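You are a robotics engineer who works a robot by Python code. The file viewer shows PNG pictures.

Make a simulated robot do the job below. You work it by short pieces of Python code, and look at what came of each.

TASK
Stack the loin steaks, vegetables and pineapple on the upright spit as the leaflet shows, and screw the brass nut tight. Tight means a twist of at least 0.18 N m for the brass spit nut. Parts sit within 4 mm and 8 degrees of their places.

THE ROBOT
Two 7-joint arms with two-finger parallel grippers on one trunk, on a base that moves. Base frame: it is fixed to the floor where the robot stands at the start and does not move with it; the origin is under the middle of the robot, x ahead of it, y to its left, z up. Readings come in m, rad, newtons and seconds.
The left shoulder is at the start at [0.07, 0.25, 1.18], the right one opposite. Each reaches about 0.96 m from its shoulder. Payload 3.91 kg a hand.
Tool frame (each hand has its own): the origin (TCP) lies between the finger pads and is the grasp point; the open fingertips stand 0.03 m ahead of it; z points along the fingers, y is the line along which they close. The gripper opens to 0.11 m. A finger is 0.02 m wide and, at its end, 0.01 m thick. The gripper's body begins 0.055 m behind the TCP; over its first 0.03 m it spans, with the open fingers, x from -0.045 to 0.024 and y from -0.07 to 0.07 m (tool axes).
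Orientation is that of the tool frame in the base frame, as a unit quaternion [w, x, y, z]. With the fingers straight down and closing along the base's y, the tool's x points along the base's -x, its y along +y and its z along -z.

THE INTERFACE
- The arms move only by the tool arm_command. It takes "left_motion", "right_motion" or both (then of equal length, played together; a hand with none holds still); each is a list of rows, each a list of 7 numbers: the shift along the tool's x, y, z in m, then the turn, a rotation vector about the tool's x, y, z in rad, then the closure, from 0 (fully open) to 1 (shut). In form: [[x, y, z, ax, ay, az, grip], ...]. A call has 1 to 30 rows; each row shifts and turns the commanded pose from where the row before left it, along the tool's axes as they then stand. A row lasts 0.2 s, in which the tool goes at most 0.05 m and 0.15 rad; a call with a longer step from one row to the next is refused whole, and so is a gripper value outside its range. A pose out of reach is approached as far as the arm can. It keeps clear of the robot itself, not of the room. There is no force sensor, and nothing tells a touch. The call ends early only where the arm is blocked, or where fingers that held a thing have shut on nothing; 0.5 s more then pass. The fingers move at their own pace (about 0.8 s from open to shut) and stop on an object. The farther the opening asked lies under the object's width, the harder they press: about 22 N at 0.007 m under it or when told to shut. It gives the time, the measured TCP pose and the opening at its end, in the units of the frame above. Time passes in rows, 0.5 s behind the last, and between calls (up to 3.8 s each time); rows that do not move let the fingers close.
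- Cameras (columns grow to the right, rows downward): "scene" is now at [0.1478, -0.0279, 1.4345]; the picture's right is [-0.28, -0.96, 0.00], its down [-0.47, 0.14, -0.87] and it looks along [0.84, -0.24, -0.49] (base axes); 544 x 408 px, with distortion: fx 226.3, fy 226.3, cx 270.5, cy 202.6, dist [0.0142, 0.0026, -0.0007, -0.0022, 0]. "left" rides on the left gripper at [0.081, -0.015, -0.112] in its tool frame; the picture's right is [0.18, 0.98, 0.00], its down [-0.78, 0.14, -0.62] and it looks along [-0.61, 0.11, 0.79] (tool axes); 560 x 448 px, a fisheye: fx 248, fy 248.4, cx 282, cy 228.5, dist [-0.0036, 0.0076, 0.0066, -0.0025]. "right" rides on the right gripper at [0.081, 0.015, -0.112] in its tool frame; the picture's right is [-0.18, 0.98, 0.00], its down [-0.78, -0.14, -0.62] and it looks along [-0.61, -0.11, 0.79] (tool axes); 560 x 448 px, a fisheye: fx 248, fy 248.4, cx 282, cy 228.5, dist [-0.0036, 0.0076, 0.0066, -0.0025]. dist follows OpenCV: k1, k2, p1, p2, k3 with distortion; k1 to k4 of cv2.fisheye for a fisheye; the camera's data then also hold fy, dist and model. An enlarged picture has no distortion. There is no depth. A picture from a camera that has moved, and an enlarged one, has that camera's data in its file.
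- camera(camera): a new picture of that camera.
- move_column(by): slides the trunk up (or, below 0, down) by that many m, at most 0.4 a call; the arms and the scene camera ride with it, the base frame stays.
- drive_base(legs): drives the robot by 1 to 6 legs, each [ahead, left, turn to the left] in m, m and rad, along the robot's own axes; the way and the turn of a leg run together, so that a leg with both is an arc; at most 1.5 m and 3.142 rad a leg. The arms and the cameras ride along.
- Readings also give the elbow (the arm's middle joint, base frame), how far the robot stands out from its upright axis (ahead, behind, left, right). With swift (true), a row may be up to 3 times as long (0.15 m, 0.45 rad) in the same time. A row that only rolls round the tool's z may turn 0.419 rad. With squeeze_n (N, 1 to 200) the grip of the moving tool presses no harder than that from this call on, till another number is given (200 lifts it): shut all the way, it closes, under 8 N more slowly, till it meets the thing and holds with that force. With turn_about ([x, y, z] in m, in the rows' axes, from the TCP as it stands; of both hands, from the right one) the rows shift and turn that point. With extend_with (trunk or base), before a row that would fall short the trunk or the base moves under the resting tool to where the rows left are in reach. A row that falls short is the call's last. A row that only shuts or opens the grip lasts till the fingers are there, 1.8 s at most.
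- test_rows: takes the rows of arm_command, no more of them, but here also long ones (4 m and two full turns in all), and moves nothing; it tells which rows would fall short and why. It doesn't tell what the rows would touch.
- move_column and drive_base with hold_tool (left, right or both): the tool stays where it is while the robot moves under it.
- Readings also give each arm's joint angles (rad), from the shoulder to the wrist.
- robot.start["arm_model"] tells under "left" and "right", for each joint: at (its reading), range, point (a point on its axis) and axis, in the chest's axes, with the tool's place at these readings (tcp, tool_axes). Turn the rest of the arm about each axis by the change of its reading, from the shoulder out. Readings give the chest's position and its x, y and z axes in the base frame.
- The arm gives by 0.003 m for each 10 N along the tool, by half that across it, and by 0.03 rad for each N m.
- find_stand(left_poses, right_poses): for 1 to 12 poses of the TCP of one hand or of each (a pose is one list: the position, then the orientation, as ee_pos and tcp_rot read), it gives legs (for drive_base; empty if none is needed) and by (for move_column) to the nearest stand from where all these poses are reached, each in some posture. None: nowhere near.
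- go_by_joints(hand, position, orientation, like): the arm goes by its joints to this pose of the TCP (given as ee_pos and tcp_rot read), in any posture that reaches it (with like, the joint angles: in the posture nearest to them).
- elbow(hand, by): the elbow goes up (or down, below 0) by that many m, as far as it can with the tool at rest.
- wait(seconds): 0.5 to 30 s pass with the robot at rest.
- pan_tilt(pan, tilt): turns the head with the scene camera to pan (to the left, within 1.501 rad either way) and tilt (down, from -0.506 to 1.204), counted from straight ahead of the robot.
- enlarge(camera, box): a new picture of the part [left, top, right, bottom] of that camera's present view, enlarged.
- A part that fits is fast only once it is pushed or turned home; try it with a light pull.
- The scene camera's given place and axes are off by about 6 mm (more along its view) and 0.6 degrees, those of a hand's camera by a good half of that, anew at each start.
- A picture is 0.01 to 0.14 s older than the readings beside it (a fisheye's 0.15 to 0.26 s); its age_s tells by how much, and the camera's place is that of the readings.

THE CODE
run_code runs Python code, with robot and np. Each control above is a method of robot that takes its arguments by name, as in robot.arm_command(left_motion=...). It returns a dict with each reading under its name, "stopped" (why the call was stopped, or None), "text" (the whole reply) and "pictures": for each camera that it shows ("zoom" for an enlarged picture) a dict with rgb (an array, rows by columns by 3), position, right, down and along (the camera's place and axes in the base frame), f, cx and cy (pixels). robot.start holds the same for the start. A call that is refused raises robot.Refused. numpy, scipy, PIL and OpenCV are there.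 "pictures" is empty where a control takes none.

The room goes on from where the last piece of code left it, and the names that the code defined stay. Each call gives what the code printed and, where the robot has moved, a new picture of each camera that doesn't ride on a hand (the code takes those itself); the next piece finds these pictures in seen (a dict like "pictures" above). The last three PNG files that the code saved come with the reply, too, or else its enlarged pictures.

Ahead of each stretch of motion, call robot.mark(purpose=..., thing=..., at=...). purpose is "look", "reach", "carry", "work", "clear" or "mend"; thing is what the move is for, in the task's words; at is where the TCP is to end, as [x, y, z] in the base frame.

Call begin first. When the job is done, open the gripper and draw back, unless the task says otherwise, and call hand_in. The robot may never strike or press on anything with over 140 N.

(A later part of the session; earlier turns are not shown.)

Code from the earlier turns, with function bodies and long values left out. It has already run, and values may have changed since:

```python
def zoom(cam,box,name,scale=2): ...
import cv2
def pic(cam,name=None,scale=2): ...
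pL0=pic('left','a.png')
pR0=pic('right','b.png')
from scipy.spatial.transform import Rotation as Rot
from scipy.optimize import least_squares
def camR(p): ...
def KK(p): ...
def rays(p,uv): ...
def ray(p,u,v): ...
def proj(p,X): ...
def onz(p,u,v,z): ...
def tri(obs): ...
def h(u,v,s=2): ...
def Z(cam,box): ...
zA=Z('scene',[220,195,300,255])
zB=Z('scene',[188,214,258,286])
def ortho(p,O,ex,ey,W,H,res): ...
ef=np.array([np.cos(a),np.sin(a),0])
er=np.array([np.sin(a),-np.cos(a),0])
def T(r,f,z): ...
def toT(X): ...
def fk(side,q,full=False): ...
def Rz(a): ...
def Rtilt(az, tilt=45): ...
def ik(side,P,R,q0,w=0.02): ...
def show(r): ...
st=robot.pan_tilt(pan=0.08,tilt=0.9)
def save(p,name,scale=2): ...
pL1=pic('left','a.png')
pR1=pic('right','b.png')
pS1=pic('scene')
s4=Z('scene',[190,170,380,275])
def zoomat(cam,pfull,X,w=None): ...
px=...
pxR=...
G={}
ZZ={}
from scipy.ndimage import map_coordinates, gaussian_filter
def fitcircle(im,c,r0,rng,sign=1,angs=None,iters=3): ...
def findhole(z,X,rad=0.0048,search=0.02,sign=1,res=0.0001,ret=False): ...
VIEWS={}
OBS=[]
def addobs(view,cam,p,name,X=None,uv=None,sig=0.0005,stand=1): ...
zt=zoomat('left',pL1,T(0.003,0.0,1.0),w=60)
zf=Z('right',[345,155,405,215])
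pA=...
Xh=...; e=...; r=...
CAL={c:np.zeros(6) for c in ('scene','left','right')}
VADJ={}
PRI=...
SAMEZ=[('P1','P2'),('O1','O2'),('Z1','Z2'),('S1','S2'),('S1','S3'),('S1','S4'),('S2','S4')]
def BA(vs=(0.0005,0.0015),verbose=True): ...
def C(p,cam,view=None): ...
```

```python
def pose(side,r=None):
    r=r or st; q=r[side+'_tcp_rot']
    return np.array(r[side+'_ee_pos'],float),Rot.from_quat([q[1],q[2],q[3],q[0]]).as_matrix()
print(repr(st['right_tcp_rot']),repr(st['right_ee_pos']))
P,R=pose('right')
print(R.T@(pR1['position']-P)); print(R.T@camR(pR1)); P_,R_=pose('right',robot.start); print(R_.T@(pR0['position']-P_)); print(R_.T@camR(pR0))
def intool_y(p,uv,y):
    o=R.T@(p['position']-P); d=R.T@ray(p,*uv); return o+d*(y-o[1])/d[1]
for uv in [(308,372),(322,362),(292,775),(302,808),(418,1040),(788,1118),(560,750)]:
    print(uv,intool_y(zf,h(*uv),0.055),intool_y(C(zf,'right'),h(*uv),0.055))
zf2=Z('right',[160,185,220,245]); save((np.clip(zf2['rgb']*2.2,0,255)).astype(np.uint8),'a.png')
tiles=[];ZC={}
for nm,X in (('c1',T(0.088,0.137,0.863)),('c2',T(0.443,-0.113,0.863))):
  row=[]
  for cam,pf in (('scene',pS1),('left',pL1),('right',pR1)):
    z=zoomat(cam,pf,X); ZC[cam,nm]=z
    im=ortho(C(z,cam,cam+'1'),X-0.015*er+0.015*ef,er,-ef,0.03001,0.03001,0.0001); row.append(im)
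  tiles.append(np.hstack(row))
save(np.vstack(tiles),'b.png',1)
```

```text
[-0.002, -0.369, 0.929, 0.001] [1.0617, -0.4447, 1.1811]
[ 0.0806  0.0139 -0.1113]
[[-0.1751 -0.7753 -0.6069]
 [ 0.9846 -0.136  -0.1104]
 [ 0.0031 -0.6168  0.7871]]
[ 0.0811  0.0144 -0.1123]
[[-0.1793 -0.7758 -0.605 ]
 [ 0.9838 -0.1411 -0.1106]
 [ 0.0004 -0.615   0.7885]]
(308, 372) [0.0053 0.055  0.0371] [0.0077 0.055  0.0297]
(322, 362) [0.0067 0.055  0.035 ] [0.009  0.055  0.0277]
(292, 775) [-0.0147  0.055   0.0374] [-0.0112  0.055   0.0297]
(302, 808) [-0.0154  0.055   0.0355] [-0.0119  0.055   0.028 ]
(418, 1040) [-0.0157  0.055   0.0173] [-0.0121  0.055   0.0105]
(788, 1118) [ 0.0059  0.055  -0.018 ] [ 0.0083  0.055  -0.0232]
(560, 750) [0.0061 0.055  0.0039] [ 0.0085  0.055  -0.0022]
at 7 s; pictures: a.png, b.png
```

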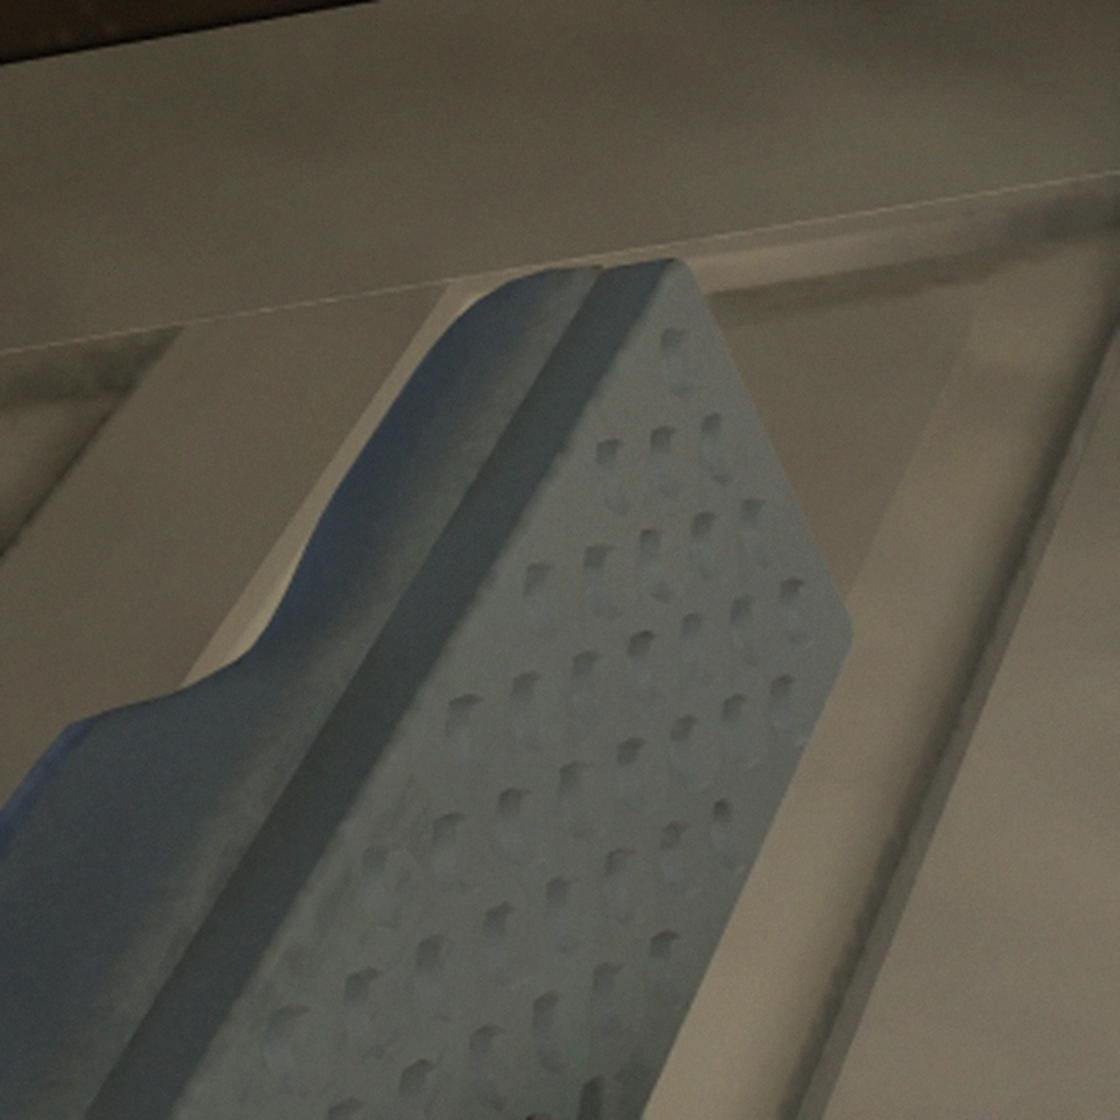

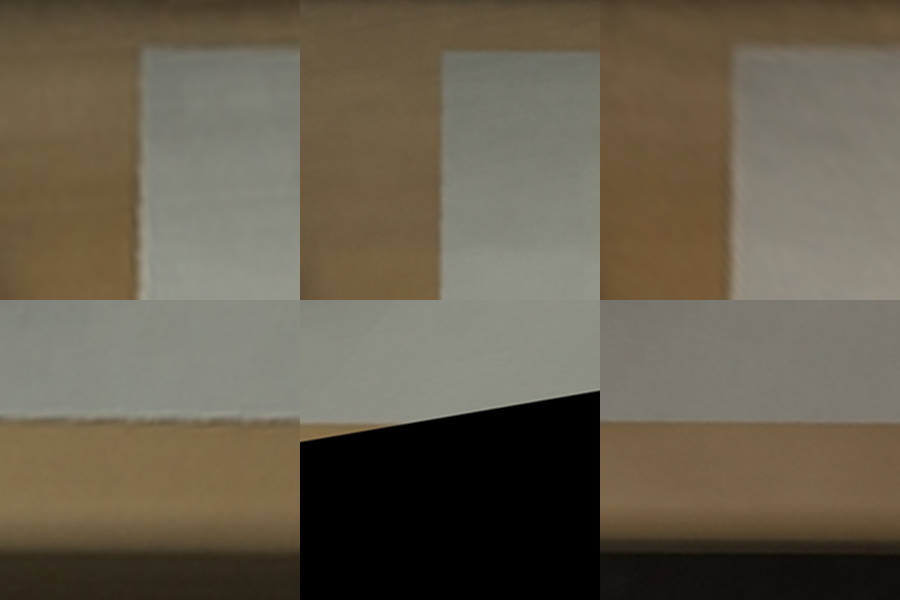

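```python
rr_=robot.camera(camera='right'); print([k for k in rr_]); print(rr_['text'][:600])
P_,R_=pose('right',robot.start); MP=R_.T@(pR0['position']-P_); MR=R_.T@camR(pR0); U,_,Vt=np.linalg.svd(MR); MR=U@Vt
def dcam(p,uv): d=np.linalg.solve(camR(p),ray(p,*uv)); return d/np.linalg.norm(d)
FE=[(dcam(zf,h(*uv)),+1,t) for uv,t in [((306,390),'end'),((291,760),'end'),((345,400),'+x'),((560,750),'+x'),((788,1118),'+x'),((330,852),'-x'),((412,1020),'-x')]]
FE+=[(dcam(zf2,h(*uv)),-1,t) for uv,t in [((692,280),'end'),((848,615),'end'),((655,293),'+x'),((420,685),'+x'),((177,1115),'+x'),((810,735),'-x'),((644,1115),'-x')]]
def fres(c,g):
    o=MP+MR@c[:3]; Rm=MR@Rot.from_rotvec(c[3:]).as_matrix(); out=[]
    for d,sg,t in FE:
        d=Rm@d
        if t=='end': p0=np.array([0,sg*g[0],g[1]]); l=np.array([1.,0,0])
        else: p0=np.array([g[2]*(1 if t=='+x' else -1),sg*g[0],0]); l=np.array([0,0,1.])
        n=np.cross(d,l); out.append((p0-o)@n/np.linalg.norm(n))
    return np.array(out)
s=least_squares(lambda x:np.r_[fres(x[:6],x[6:])/0.00015,x[:6]/PRI['right'],(x[6:]-[0.0549,0.03,0.01])/[.0003,.0005,.0005]],np.r_[np.zeros(6),0.0549,.03,.01],x_scale=1e-3)
print(s.x*1e3,np.sqrt(np.diag(np.linalg.inv(s.jac.T@s.jac)))*1e3,s.fun)
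from scipy.spatial.transform import Slerp
GR={'left':0.0,'right':0.0}
def gof(w): return float(np.clip(1-w/0.11,0,1))
def plan(P0,R0,g0,wps,n=None,acc=0.6):
    # wps: list of dict(P,R,g,v,b): v speed on the leg to it, b corner blend radius
    pts=[np.array(P0)]+[np.array(w['P']) for w in wps]
    Rs=[R0];gs=[g0]
    for w in wps: Rs.append(w.get('R',Rs[-1])); gs.append(w.get('g',gs[-1]))
    m=len(wps); L=[max(np.linalg.norm(pts[i+1]-pts[i]),1e-9) for i in range(m)]
    us=np.linspace(0,m,m*200+1); PP=np.array([np.interp(us,np.arange(m+1),[p[j] for p in pts]) for j in range(3)]).T
    for i in range(1,m):
        b=wps[i-1].get('b',0.03); a0=min(b/L[i-1],0.5); a1=min(b/L[i],0.5)
        if b<=0: continue
        sel=(us>=i-a0)&(us<=i+a1); uu=us[sel]; t=np.where(uu<i,0.5*(uu-i+a0)/a0,0.5+0.5*(uu-i)/a1)[:,None]
        A=pts[i]+(pts[i-1]-pts[i])*a0; B=pts[i]+(pts[i+1]-pts[i])*a1
        PP[sel]=(1-t)**2*A+2*t*(1-t)*pts[i]+t**2*B
    sl=Slerp(np.arange(m+1),Rot.from_matrix(np.array(Rs))); RR=sl(us)
    ds=np.linalg.norm(np.diff(PP,axis=0),axis=1); da=(RR[:-1].inv()*RR[1:]).magnitude()
    de=np.maximum(np.maximum(ds,da/3.0),1e-9)
    v=np.array([wps[min(int(u-1e-9),m-1)].get('v',0.23) for u in us]); v[0]=min(v[0],0.03); v[-1]=min(v[-1],0.02)
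    for i in range(1,len(v)): v[i]=min(v[i],np.sqrt(v[i-1]**2+2*acc*de[i-1]))
    for i in range(len(v)-2,-1,-1): v[i]=min(v[i],np.sqrt(v[i+1]**2+2*acc*de[i]))
    tt=np.r_[0,np.cumsum(de/(0.5*(v[1:]+v[:-1])))]
    n=max(n or 1,int(np.ceil(tt[-1]/0.2))); ui=np.interp(np.linspace(0,tt[-1],n+1),tt,us)
    Pi=np.array([np.interp(ui,us,PP[:,j]) for j in range(3)]).T; Ri=sl(np.clip(ui,0,m)); gi=np.interp(ui,np.arange(m+1),gs)
    return [[float(x) for x in np.r_[Ri[i].inv().apply(Pi[i+1]-Pi[i]),(Ri[i].inv()*Ri[i+1]).as_rotvec(),gi[i+1]]] for i in range(n)]
def run(right=None,left=None,**kw):
    global st
    N=len(right or left)
    for i in range(0,N,30):
        a={}
        if right: a['right_motion']=right[i:i+30]
        if left: a['left_motion']=left[i:i+30]
        st=robot.arm_command(**a,**kw)
        if right: GR['right']=a['right_motion'][-1][6]
        if left: GR['left']=a['left_motion'][-1][6]
        if st['stopped']: print('STOPPED',st['stopped'],st['text']); return False
    return True
Q=np.array([0,0,0.02])
R1=Rtilt(134)
rowsR=plan(*pose('right'),0,[dict(P=G['P1']+[0,0,0.11]+0.05*er-R1@Q,R=R1,g=gof(0.072))])
RL=Rtilt(44+180-20,0); PL=T(-0.22,0.08,1.18)
rowsL=plan(*pose('left'),0,[dict(P=PL,R=RL)],n=len(rowsR))
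print(len(rowsR),len(rowsL)); print(robot.test_rows(right_motion=rowsR,left_motion=rowsL)['text'])
Pl,Rl=pose('left'); fake=dict(pL1); fake['position']=PL+RL@Rl.T@(pL1['position']-Pl); fake['right'],fake['down'],fake['along']=(RL@Rl.T@camR(pL1)).T
print(toT(fake['position']),2*proj(fake,[G['tip']+[0,0,.03],G['tip'],G['tip']-[0,0,.17]]))
```

```text
['stopped', 'text', 'taken', 'pictures']
taken
[ 3.2156 -1.3411  4.7036 -4.2856 -0.3397 -7.489  54.9603 29.946   9.7804] [0.5634 0.6257 0.9414 3.6659 3.342  2.0033 0.2939 0.4967 0.1019] [-0.2616  0.073  -0.8951 -0.0191  0.3794 -0.0485  0.721   0.0922 -0.1302 -0.709   0.731  -0.4647  0.5284  0.0009  0.9188 -0.3832  0.9407 -0.7016 -0.0556
 -1.226   0.2011 -0.1079 -0.4392]
14 14
every row is in reach
[-0.2328 -0.0011  1.2904] [[135.8602 282.9477]
 [168.1362 264.6547]
 [294.2077 204.6565]]
at 7 s; pictures: scene
```

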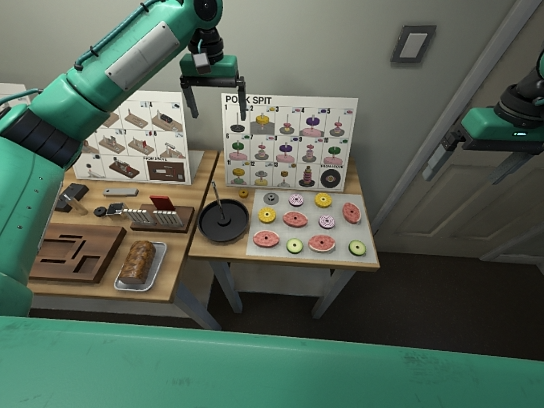

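```python
tgt=G['P1']+[0,0,0.085]+0.03*er-R1@Q
rowsR=plan(*pose('right'),0,[dict(P=tgt,R=R1,g=gof(0.069))])
PL=T(-0.22,0.08,1.16)
rowsL=plan(*pose('left'),0,[dict(P=PL,R=RL)],n=len(rowsR))
robot.mark(purpose='reach',thing='first pineapple ring',at=tgt.tolist())
run(rowsR,rowsL); show(st)
def err(Pt,Rt,side='right'):
    P,R=pose(side); d=P-Pt; w=Rot.from_matrix(R@Rt.T).as_rotvec()
    print('err mm (r,f,z)',(np.array([d@er,d@ef,d[2]])*1e3).round(2),'mrad',(np.array([w@er,w@ef,w[2]])*1e3).round(1),'width',st[side+'_grip_width'])
err(tgt,R1)
pR2=pic('right','a.png'); pL2=pic('left','b.png'); pS2=pic('scene')
```

```text
stopped None
clock 10.8
left_ee_pos [0.6474, 0.1829, 1.1592]
left_tcp_rot [-0.002, -0.208, 0.978, -0.002]
left_grip_width 0.1099
left_joint angles [1.58, 1.051, -1.349, 1.642, 1.592, -1.801, 0.258]
right_ee_pos [0.8933, -0.1409, 0.978]
right_tcp_rot [-0.353, 0.359, 0.851, 0.148]
right_grip_width 0.0698
right_joint angles [1.021, 0.588, -1.239, 1.777, -1.599, 0.983, -0.602]
right_elbow [1.0672, -0.6022, 1.0855]
robot x, y, heading [0.4862, -0.5215, 0.752]
chest position [0.4921, -0.5166, 1.2616]
err mm (r,f,z) [1.13 0.39 0.59] mrad [-1.6  0.4  5.1] width 0.0698
at 11 s; pictures: scene, a.png, b.png
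```

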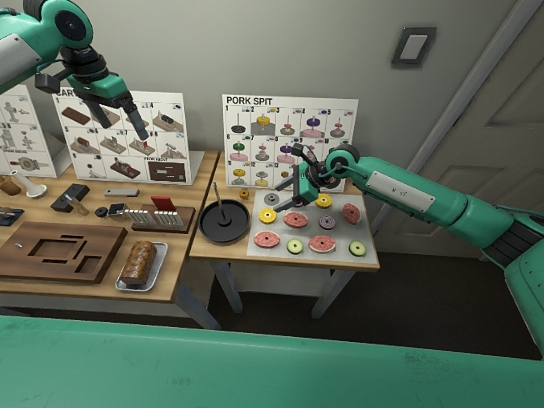

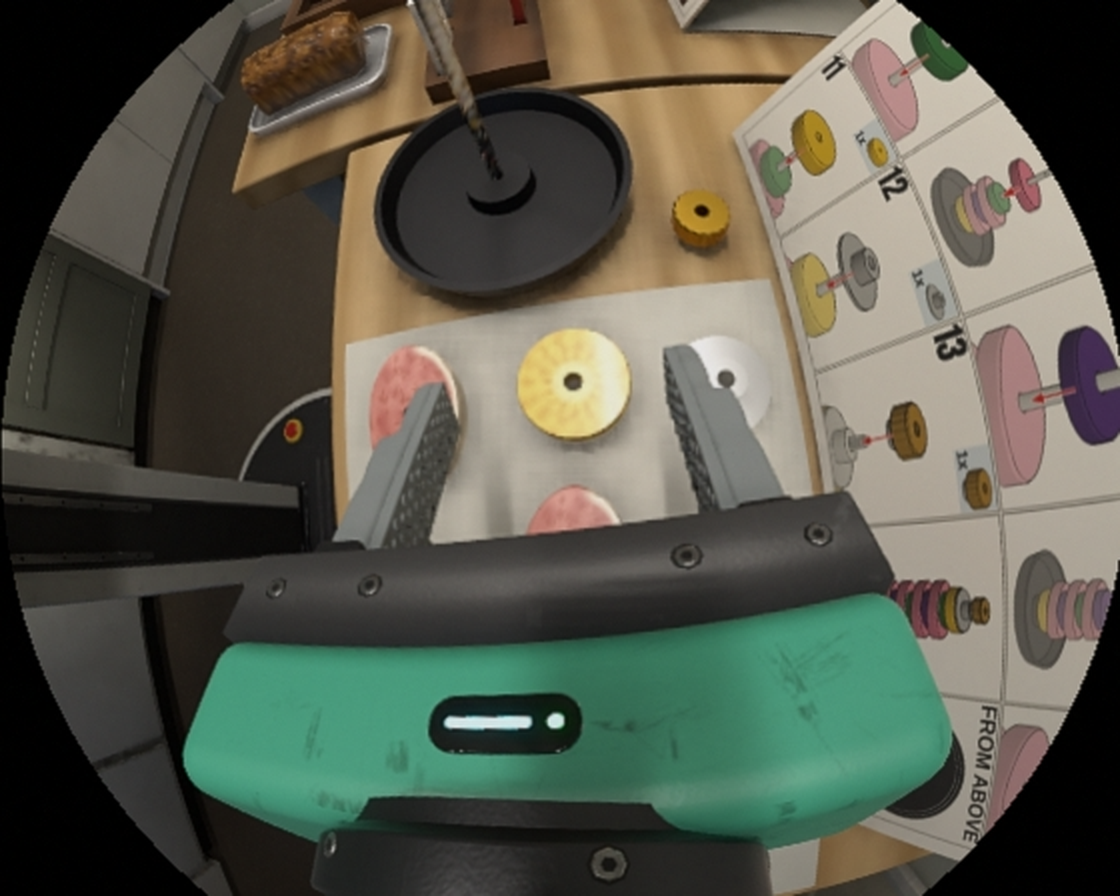

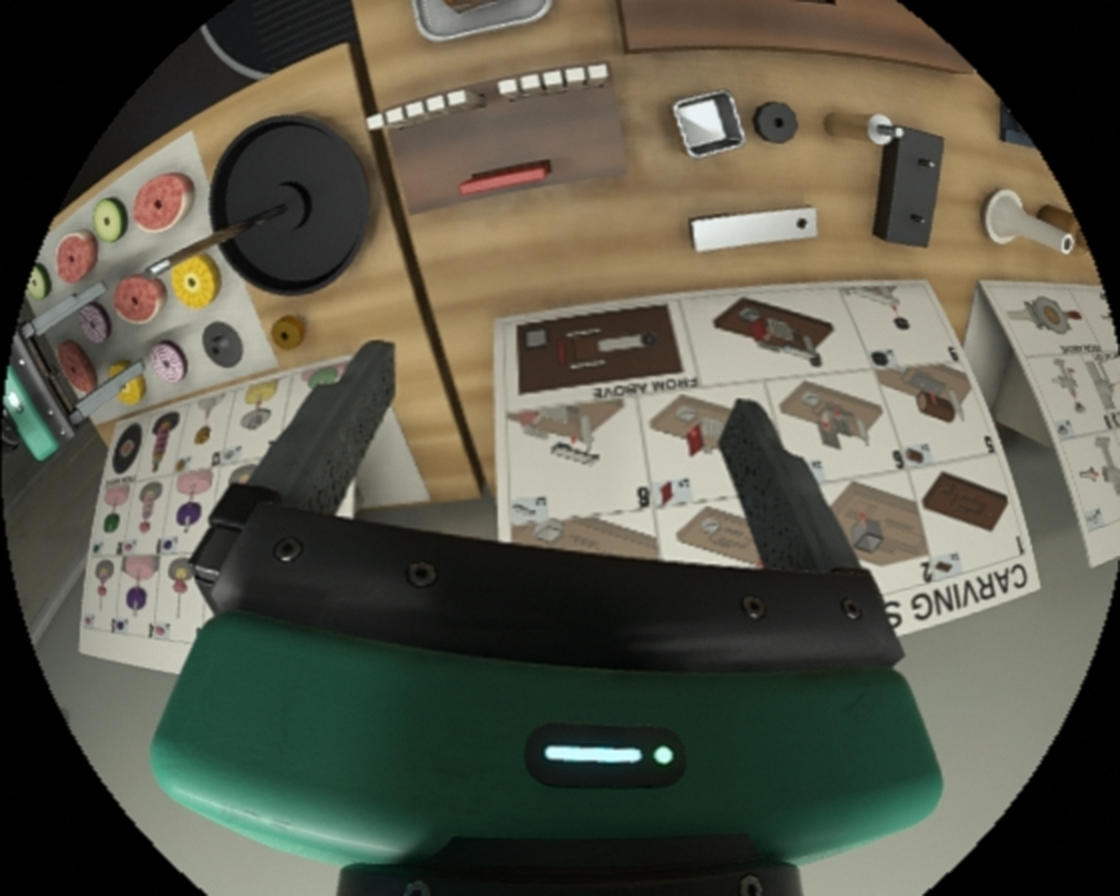

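```python
def BA(vs=(0.0005,0.0018),verbose=True):
    names=sorted({o[1] for o in OBS}); views=list(VIEWS); cams=list(CAL)
    x0=np.concatenate([CAL[c] for c in cams]+[np.zeros(3),[0.0549,.03,.0098]]+[VADJ.get(v,np.zeros(6)) for v in views]+[G[n] for n in names])
    B=24; iv={v:B+6*i for i,v in enumerate(views)}; ip={n:B+6*len(views)+3*i for i,n in enumerate(names)}
    ov=np.array([views.index(o[0]) for o in OBS]); op=np.array([ip[o[1]] for o in OBS]); od=np.array([o[2] for o in OBS]); osg=np.array([o[3] for o in OBS])
    def f(x):
        Rs=[];Ps=[];res=[]
        for v in views:
            V=VIEWS[v]; c=x[cams.index(V['cam'])*6:][:6]+x[iv[v]:iv[v]+6]
            R=V['R']@Rot.from_rotvec(c[3:]).as_matrix(); P=V['pos']+V['R']@c[:3]
            if V['stand']==0: R=Rz(x[20])@R; P=Rz(x[20])@P+[x[18],x[19],0]
            Rs.append(R);Ps.append(P); res.append(x[iv[v]:iv[v]+6]/np.repeat(vs,3))
        Rs=np.array(Rs);Ps=np.array(Ps)
        d=np.einsum('nji,nj->ni',Rs[ov],x[op[:,None]+np.arange(3)]-Ps[ov]); d/=np.linalg.norm(d,axis=1,keepdims=True)
        res.insert(0,((d-od)/osg[:,None]).ravel())
        for i,c in enumerate(cams): res.append(x[i*6:i*6+6]/PRI[c])
        res.append(x[18:21]/[0.01,0.01,0.01])
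        res.append(fres(x[12:18],x[21:24])/0.00015); res.append((x[21:24]-[0.0549,0.03,0.01])/[.0003,.0005,.0005])
        res.append([(x[ip[a]+2]-x[ip[b]+2])/0.0002 for a,b in SAMEZ])
        res.append((x[B+6*len(views):]-x0[B+6*len(views):])/0.1)
        return np.concatenate(res)
    s=least_squares(f,x0,x_scale=0.001); x=s.x; sd=np.sqrt(np.diag(np.linalg.inv(s.jac.T@s.jac)))
    for i,c in enumerate(cams):
        CAL[c]=x[i*6:i*6+6]; print(c,(CAL[c]*1e3).round(1),'+-',(sd[i*6:i*6+6]*1e3).round(1))
    print('odo',x[18:24],'cost',2*s.cost,'n',len(OBS)*2-3*len(names))
    for v in views: VADJ[v]=x[iv[v]:iv[v]+6]
    for n in names:
        G[n]=x[ip[n]:ip[n]+3]
        if verbose: print(n,toT(G[n]),(sd[ip[n]:ip[n]+3]*1e3).round(1))
    rr=np.linalg.norm(s.fun[:3*len(OBS)].reshape(-1,3),axis=1)
    print('big',[(o[0],o[1],round(r,1)) for o,r in zip(OBS,rr) if r>2.5])
    if verbose:
        for v in views: print(v,(VADJ[v]*1e3).round(1))
def survey(view,cam,pf,keys,search=0.006):
    tiles=[]
    for k in keys:
        z=zoomat(cam,C(pf,cam),G[k],w=70); zc=C(z,cam); ZZ[view,k]=z
        Xh,r,e,im=findhole(zc,G[k],rad=0.0043 if k=='N' else 0.0048,search=search,ret=True)
        ok=e<0.00012 and abs(r-(0.0043 if k=='N' else 0.0048))<0.0004
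        print(view,k,((toT(Xh)-toT(G[k]))*1e3).round(2),round(r*1e3,2),round(e*1e3,3),ok)
        if ok: addobs(view,cam,z,k,uv=proj(zc,Xh)[0])
        tiles.append(cv2.resize(im,(250,250)))
    return np.hstack(tiles)
a_=survey('right2','right',pR2,['P1','W','N'])
b_=survey('left2','left',pL2,['P1','N','S1','S2','Z1','O1','S3'])
c_=survey('scene2','scene',pS2,['P1','N','S1','Z1','Z2','S4','S3'])
BA()
zlt=zoomat('left',C(pL2,'left'),G['tip'],w=60); save(zlt,'a.png'); print(2*proj(C(zlt,'left','left2'),G['tip'])+.5)
sp=G['tip'].copy()
zrb=zoomat('right',C(pR2,'right'),[*sp[:2],0.885],w=150); zlb=zoomat('left',C(pL2,'left'),[*sp[:2],0.885],w=100); zsb=zoomat('scene',C(pS2,'scene'),[*sp[:2],0.885])
save(np.hstack([np.clip(ortho(z,np.r_[sp[:2],0.882]-0.04*er+0.04*ef,er,-ef,0.08001,0.08001,0.0002)*2.5,0,255).astype(np.uint8) for z in (C(zrb,'right','right2'),C(zlb,'left','left2'),C(zsb,'scene','scene2'))]),'b.png',1)
```

```text
right2 P1 [ 1.01 -2.07  0.  ] 4.92 0.009 True
right2 W [ 1.36 -2.56  0.  ] 4.7 0.006 True
right2 N [ 2.13 -2.06  0.  ] 4.32 0.076 True
left2 P1 [ 0.26 -0.79  0.  ] 4.89 0.025 True
left2 N [ 0.35 -0.37  0.  ] 4.35 0.053 True
left2 S1 [-0.15 -0.87  0.  ] 4.79 0.069 True
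left2 S2 [-0.02 -0.87  0.  ] 4.87 0.04 True
left2 Z1 [-0.25 -1.11  0.  ] 4.82 0.081 True
left2 O1 [ 0.14 -0.73  0.  ] 4.77 0.056 True
left2 S3 [-0.69 -1.01  0.  ] 4.8 0.085 True
scene2 P1 [0.69 0.29 0.  ] 4.91 0.028 True
scene2 N [0.73 0.41 0.  ] 4.32 0.029 True
scene2 S1 [0.45 0.36 0.  ] 4.93 0.019 True
scene2 Z1 [0.69 0.34 0.  ] 4.93 0.021 True
scene2 Z2 [0.85 0.25 0.  ] 4.93 0.02 True
scene2 S4 [0.92 0.57 0.  ] 4.93 0.031 True
scene2 S3 [0.81 0.35 0.  ] 4.94 0.018 True
scene [2.7 6.2 6.9 1.4 3.9 0.4] +- [1.8 1.7 1.3 2.1 2.5 1.8]
left [ 0.2 -2.9  5.7 -1.1  1.7 -3.1] +- [1.2 1.1 1.1 2.3 2.1 1.9]
right [ 2.9 -0.3  3.5  0.9  1.7 -8.8] +- [0.4 0.5 0.8 2.2 2.1 1.5]
odo [-0.0003 -0.0008 -0.0002  0.0553  0.0297  0.0098] cost 30.97485357206096 n 99
N [0.0495 0.1111 0.8785] [0.7 0.8 1.2]
O1 [0.2314 0.1001 0.8698] [0.6 0.7 1.2]
O2 [0.3279 0.0178 0.8698] [0.6 0.6 1.2]
P1 [0.1366 0.0284 0.8738] [0.6 0.7 1.2]
P2 [0.3226 0.1031 0.8738] [0.6 0.7 1.2]
S1 [ 0.1407 -0.0585  0.8748] [0.7 0.7 1.2]
S2 [0.2274 0.0185 0.8748] [0.6 0.6 1.2]
S3 [ 0.3052 -0.0633  0.8748] [0.6 0.5 1.2]
S4 [0.4108 0.0561 0.8748] [0.7 0.6 1.2]
W [0.1452 0.1042 0.8736] [0.6 0.7 1.3]
Z1 [ 0.2255 -0.0748  0.8708] [0.7 0.6 1.2]
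Z2 [ 0.4084 -0.0695  0.8708] [0.7 0.5 1.2]
tip [ 0.0024 -0.0008  1.0489] [0.8 0.8 1.1]
big []
scene1 [-0.   0.   0.   0.2  0.2  0.1]
left1 [ 0.   0.   0.  -0.2 -0.   0.7]
right1 [ 0.1 -0.2 -0.2  1.7  0.2  1. ]
scene0 [ 0.1 -0.  -0.1  0.   0.4 -0.2]
left0 [ 0.   0.1 -0.  -0.9  0.1 -0.2]
right2 [ 0.3  0.1 -0.2 -0.3  1.2 -1.3]
left2 [-0.1 -0.2  0.1  1.   0.1 -0.8]
scene2 [-0.   0.   0.1 -0.1 -0.4  0.1]
[[663.9271 621.4241]]
at 11 s; pictures: a.png, b.png
```

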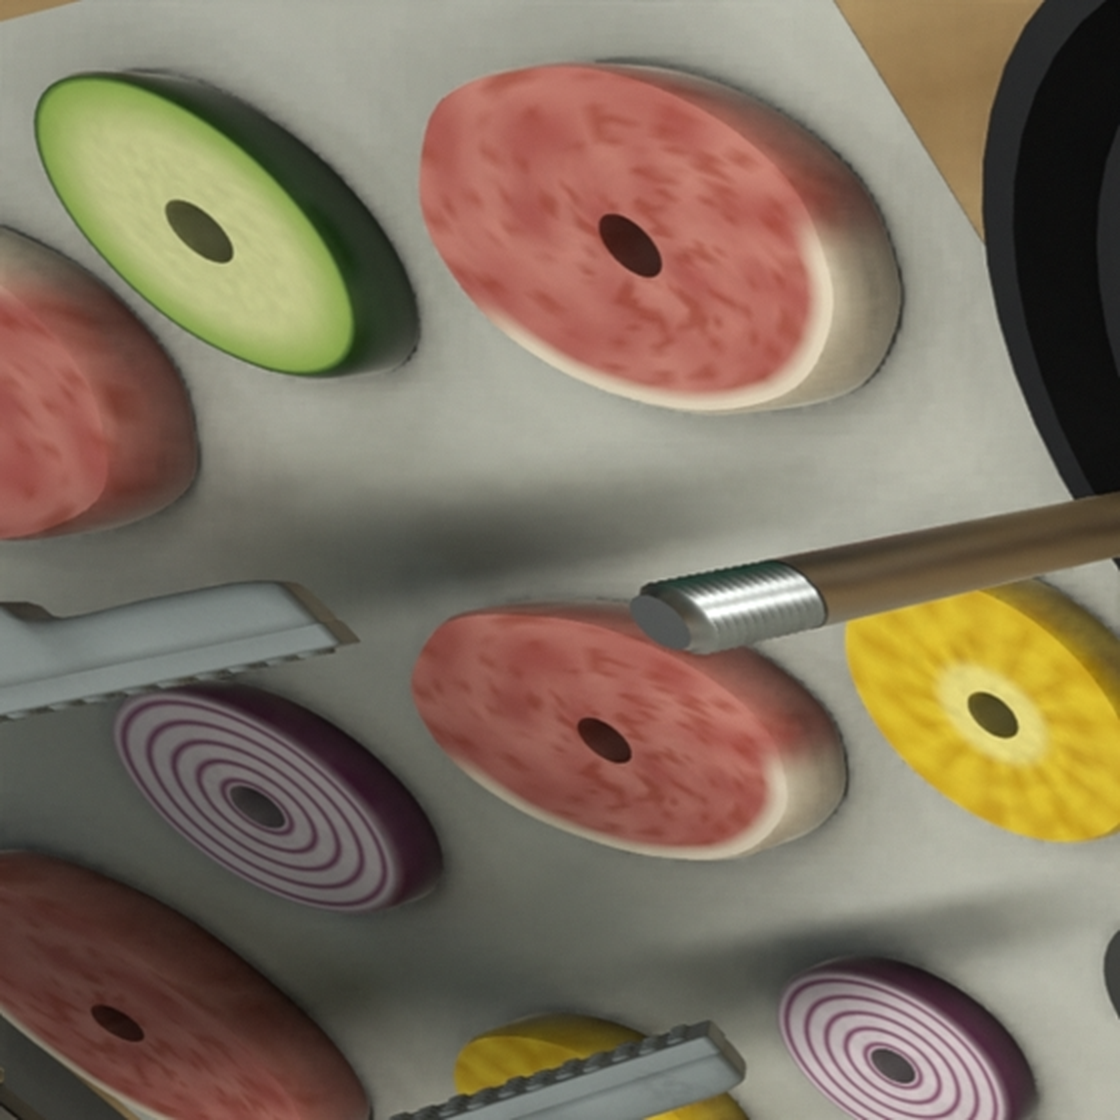

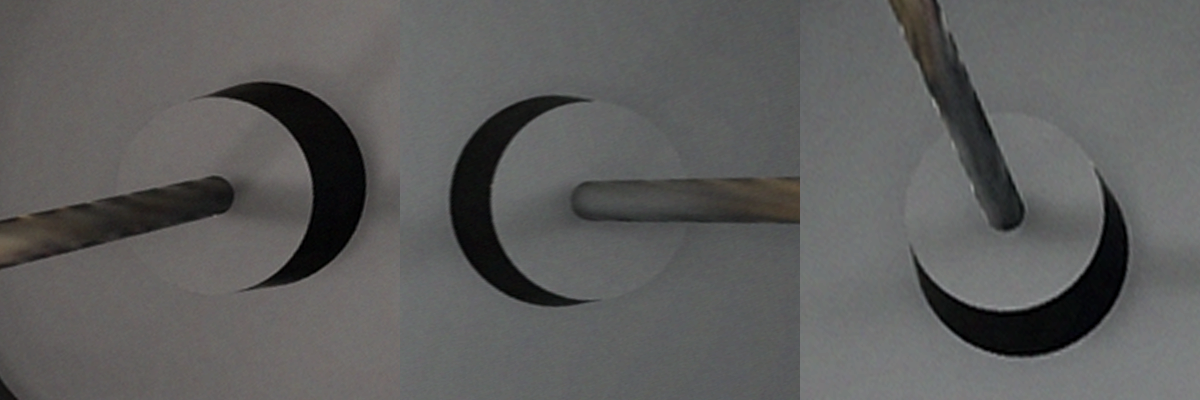

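```python
addobs('left2','left',zlt,'tip',uv=h(660,622))
TZ=0.8588
Qg=np.r_[G['P1'][:2],TZ+0.0167]
tgt=Qg-R1@Q
robot.mark(purpose='reach',thing='first pineapple ring',at=tgt.tolist())
rows=plan(*pose('right'),GR['right'],[dict(P=tgt+[0,0,0.04],R=R1,v=0.18,b=0.02),dict(P=tgt,v=0.08)])
run(rows); err(tgt,R1)
pR3=pic('right','a.png'); pL3=pic('left'); pS3=pic('scene')
save(zoomat('scene',C(pS3,'scene'),G['P1']),'b.png')
z=zoomat('right',C(pR3,'right'),G['P1'],w=170); save(z,'c.png')
def toolcam(p):
    c=CAL['right']; q=dict(p); q['position']=MP+MR@c[:3]; q['right'],q['down'],q['along']=(MR@Rot.from_rotvec(c[3:]).as_matrix()).T; return q
def atpose(p,P,R):
    q=toolcam(p); q['position']=P+R@q['position']
    for k in ('right','down','along'): q[k]=R@q[k]
    return q
def dT(d): return (np.array([d@er,d@ef,d[2]])*1e3).round(2)
zz=zoomat('right',C(pR3,'right'),G['P1'],w=70)
for cc in (C(zz,'right'),atpose(zz,*pose('right'))):
    Xh,r,e=findhole(cc,G['P1'],search=0.004); print(dT(Xh-G['P1']),r,e)
print(pL3['position'],pL2['position'],pS3['position'],pS2['position'])
```

```text
err mm (r,f,z) [-2.11  0.01 -1.64] mrad [ 6.7  0.7 -3.2] width 0.0698
[ 1.1  -0.07  0.  ] 0.004847795121717474 1.1833479635789957e-06
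[0.52 0.31 0.  ] 0.00485847509017507 1.083932114762476e-06
[0.5801 0.1377 1.2714] [0.5805 0.1369 1.2724] [ 0.5814 -0.4229  1.4814] [ 0.5815 -0.4235  1.4814]
at 12 s; pictures: scene, a.png, b.png, c.png
```

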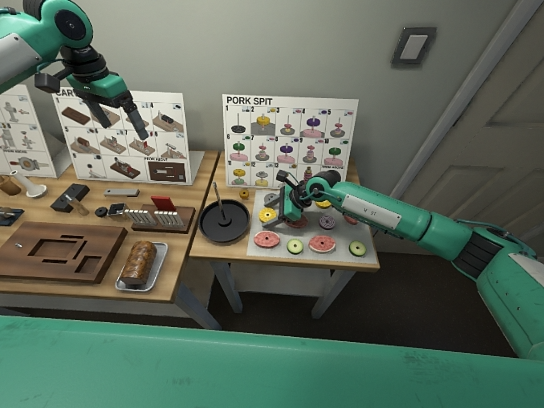

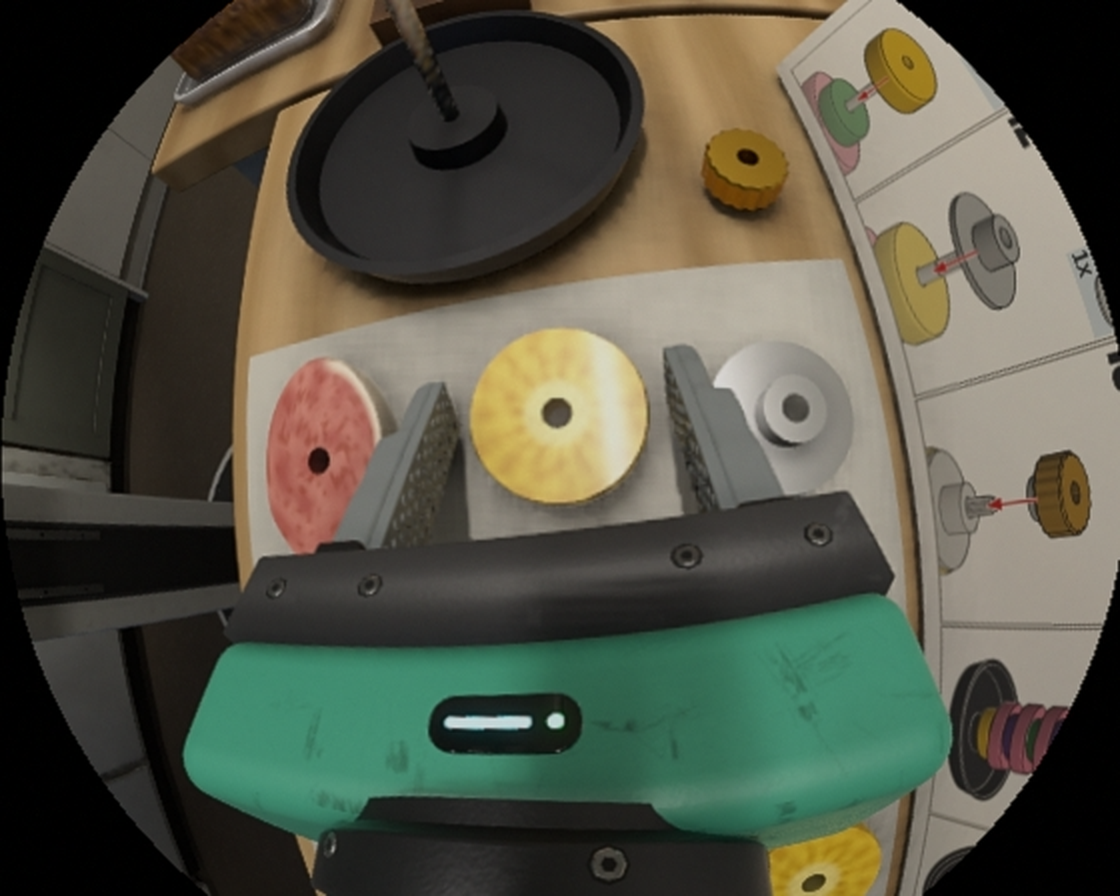

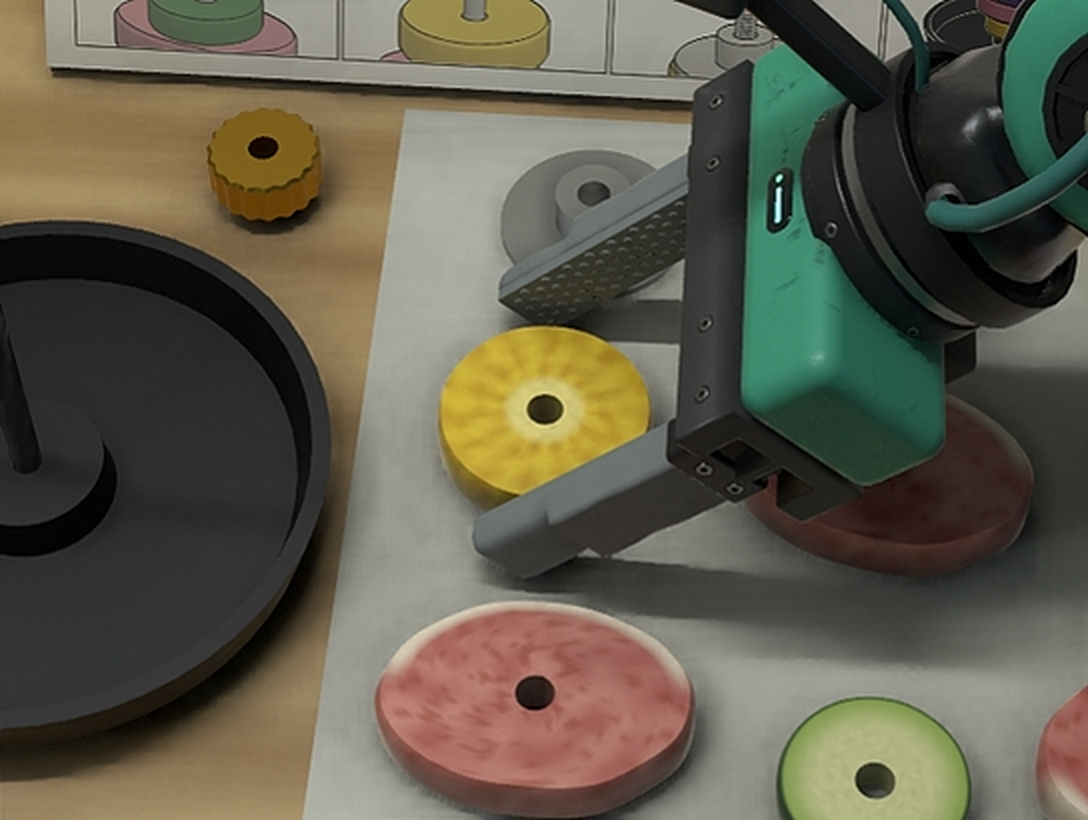

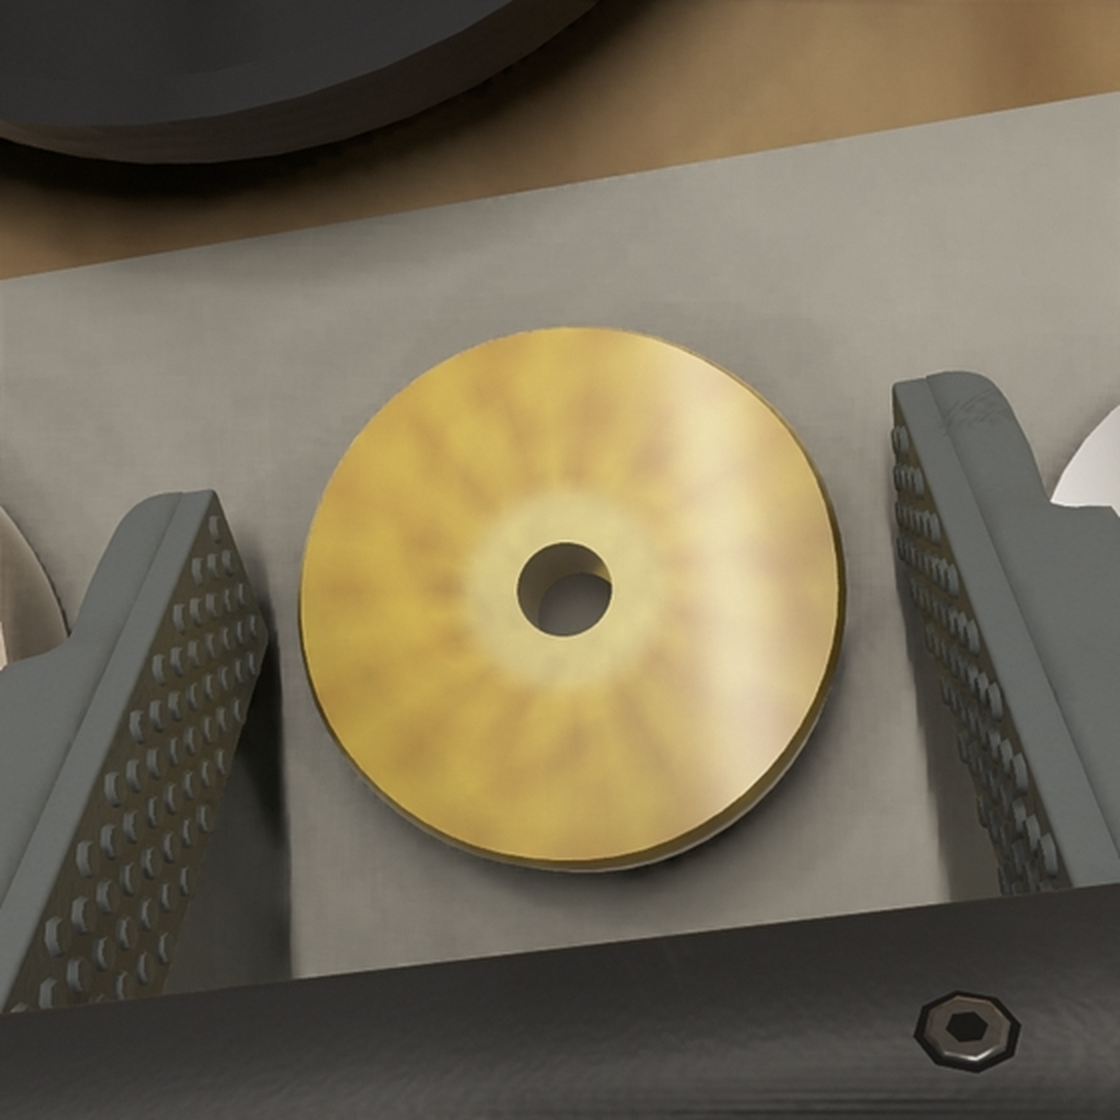

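```python
a_=survey('right3','right',pR3,['P1','W','N','S1'])
b_=survey('left3','left',pL3,['P1','N','S1','Z1'])
c_=survey('scene3','scene',pS3,['P1','N','S1','Z1','Z2','S3'])
BA()
def truepose(view,p):
    q=C(p,'right',view); t=toolcam(p); R=camR(q)@camR(t).T; return q['position']-R@t['position'],R
Pt,Rt=truepose('right3',pR3); print(dT(Pt-tgt),dT(Rot.from_matrix(Rt@R1.T).as_rotvec()))
print('corner above table',(Pt+Rt@[-.01,.035,.03])[2]-(G['P1'][2]-.015),(Pt+Rt@[-.01,-.035,.03])[2]-(G['P1'][2]-.015))
print('hole in tool',Rt.T@(G['P1']-Pt),'rel Q',dT(G['P1']-Pt-Rt@Q))
Xh,r,e=findhole(C(zz,'right','right3'),G['P1'],search=0.004); print(r)
im=ortho(C(z,'right','right3'),G['P1']-.035*er+.035*ef,er,-ef,.07001,.07001,.0001); print(fitcircle(im,(350,350),280,20,0))
```

```text
right3 P1 [ 1.1  -0.07  0.  ] 4.85 0.001 True
right3 W [ 0.86 -1.58  0.  ] 4.66 0.002 True
right3 N [ 2.74 -1.81  0.  ] 4.26 0.098 True
right3 S1 [0.61 2.19 0.  ] 4.81 0.002 True
left3 P1 [-0.48  1.28  0.  ] 4.88 0.032 True
left3 N [-0.55  1.06  0.  ] 4.33 0.051 True
left3 S1 [-0.6   1.27  0.  ] 4.84 0.079 True
left3 Z1 [-0.52  1.18  0.  ] 4.83 0.096 True
scene3 P1 [0.44 0.39 0.  ] 4.92 0.03 True
scene3 N [0.21 0.32 0.  ] 4.32 0.05 True
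scene3 S1 [0.25 0.43 0.  ] 4.93 0.015 True
scene3 Z1 [0.31 0.33 0.  ] 4.93 0.018 True
scene3 Z2 [0.46 0.3  0.  ] 4.93 0.018 True
scene3 S3 [0.4  0.31 0.  ] 4.93 0.017 True
scene [1.6 7.4 7.  1.  5.2 1. ] +- [1.6 1.4 1.1 1.8 2.2 1.5]
left [ 1.  -4.3  6.6 -1.8  0.7 -2.8] +- [1.  1.  1.1 1.9 1.8 1.6]
right [ 3.2 -0.5  3.3  0.4 -0.3 -8.8] +- [0.3 0.4 0.8 2.  1.8 1.4]
odo [-0.0012 -0.0013  0.0007  0.0554  0.0298  0.0098] cost 50.86700872267473 n 129
N [0.0491 0.1111 0.8764] [0.5 0.6 0.9]
O1 [0.2315 0.1    0.8676] [0.5 0.5 1. ]
O2 [0.3282 0.0176 0.8676] [0.5 0.5 1. ]
P1 [0.1366 0.0282 0.8715] [0.5 0.5 1. ]
P2 [0.3229 0.1031 0.8715] [0.5 0.5 1. ]
S1 [ 0.1402 -0.0587  0.8726] [0.5 0.5 1. ]
S2 [0.2274 0.0183 0.8726] [0.5 0.5 1. ]
S3 [ 0.3052 -0.0637  0.8726] [0.5 0.4 1. ]
S4 [0.4113 0.056  0.8726] [0.5 0.5 1. ]
W [0.1451 0.1043 0.8713] [0.5 0.5 1. ]
Z1 [ 0.2253 -0.0752  0.8687] [0.5 0.5 1. ]
Z2 [ 0.4087 -0.07    0.8686] [0.6 0.5 1. ]
tip [ 0.0019 -0.001   1.0473] [0.6 0.7 0.9]
big []
scene1 [-0.   0.   0.   0.2  0.2  0.1]
left1 [-0.   0.2 -0.1 -0.7 -0.   0.2]
right1 [-0.2 -0.4 -0.1  3.1 -0.2  0.4]
scene0 [ 0.1 -0.  -0.1  0.1  0.8 -0. ]
left0 [ 0.1  0.2  0.  -1.2  0.4 -0.4]
right2 [ 0.5  0.3  0.6 -1.7  1.  -1.4]
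left2 [ 0.1 -0.2  0.2  0.8  0.4 -0.7]
scene2 [-0.   0.   0.1 -0.  -0.4 -0. ]
right3 [ 0.1 -0.3 -1.1  0.8 -0.3  0.2]
left3 [-0.1 -0.2 -0.1  0.8 -0.8  0.6]
scene3 [-0.   0.   0.  -0.2 -0.4  0. ]
[-1.9  -0.24 -0.81] [ 8.88 -0.14 -2.86]
corner above table 0.004333795360221715 0.003712519695255545
hole in tool [-0.0035 -0.0001  0.0209] rel Q [ 1.83 -0.12 -3.16]
0.004967570396851529
(array([348.7549, 351.2047]), np.float64(281.03035612762943), np.float64(0.566145734471462))
at 12 s; pictures: 123_zoom.png, 124_zoom.png, 125_zoom.png
```

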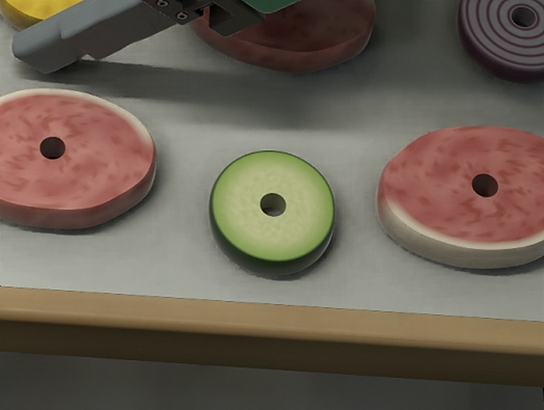

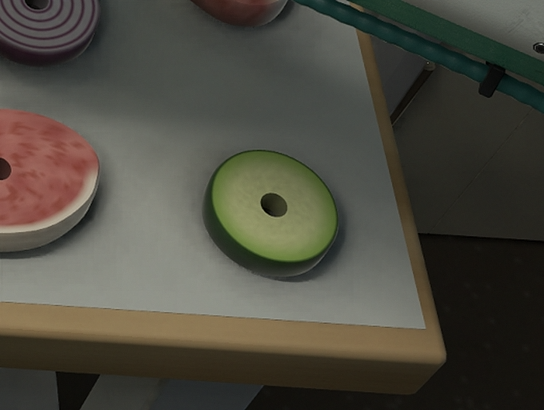

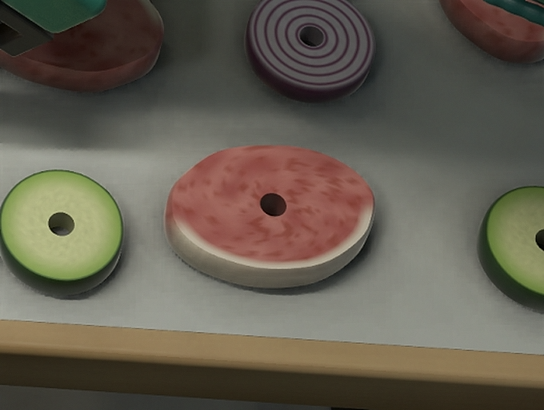

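```python
TZ=G['P1'][2]-0.015
EST={'right':(Pt,Rt)}
def fwd(P,R,rows):
    for r in rows: P=P+R@np.array(r[:3]); R=R@Rot.from_rotvec(r[3:6]).as_matrix()
    return P,R
def go(wps,hold=0,pre=None,post=None,w=0.5,**kw):
    P0,R0=EST['right']; rows=list(pre or [])
    g0=rows[-1][6] if rows else GR['right']
    if wps: rows+=plan(*fwd(P0,R0,rows),g0,wps)
    rows+=list(post or [])
    ok=run(rows,**kw); Pp,Rp=fwd(P0,R0,rows); err(Pp,Rp); Pm,Rm=pose('right')
    if not ok or np.linalg.norm(Pm-Pp)>0.004: w=1.0
    EST['right']=(Pp+w*(Pm-Pp),Rot.from_rotvec(w*Rot.from_matrix(Rm@Rp.T).as_rotvec()).as_matrix()@Rp)
    return ok
SHUT=[[0,0,0,0,0,0,1.0]]
Pg=np.r_[G['P1'][:2],TZ+0.0167]-Rt@Q
go([dict(P=Pg,R=Rt)],post=SHUT,squeeze_n=14)
Pg,Rg=EST['right']; Ht=Rg.T@(G['P1']-Pg); Ht[1]=0; print('hole in tool',Ht)
if 0.05<st['right_grip_width']<0.06:
    top=G['tip']+[0,0,0.015+0.010]
    tgt=top-Rg@Ht
    robot.mark(purpose='carry',thing='first pineapple ring',at=tgt.tolist())
    go([dict(P=Pg+[0,0,0.05],R=Rg,v=0.12,b=0.025),dict(P=tgt+0.065*er+[0,0,0.008],b=0.04),dict(P=tgt,v=0.12)])
pR=pic('right','a.png'); pL=pic('left'); pS=pic('scene')
zs=zoomat('scene',C(pS,'scene'),G['tip']); save(zs,'b.png')
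zl=zoomat('left',C(pL,'left'),G['tip'],w=100); save(zl,'c.png')
```

```text
err mm (r,f,z) [ 0.09 -0.16 -0.27] mrad [-9.4 -5.1 -0.5] width 0.0549
hole in tool [-0.001   0.      0.0211]
err mm (r,f,z) [-0.68  0.57  0.17] mrad [-4.  -2.2  1.5] width 0.0542
at 16 s; pictures: scene, a.png, b.png, c.png
```

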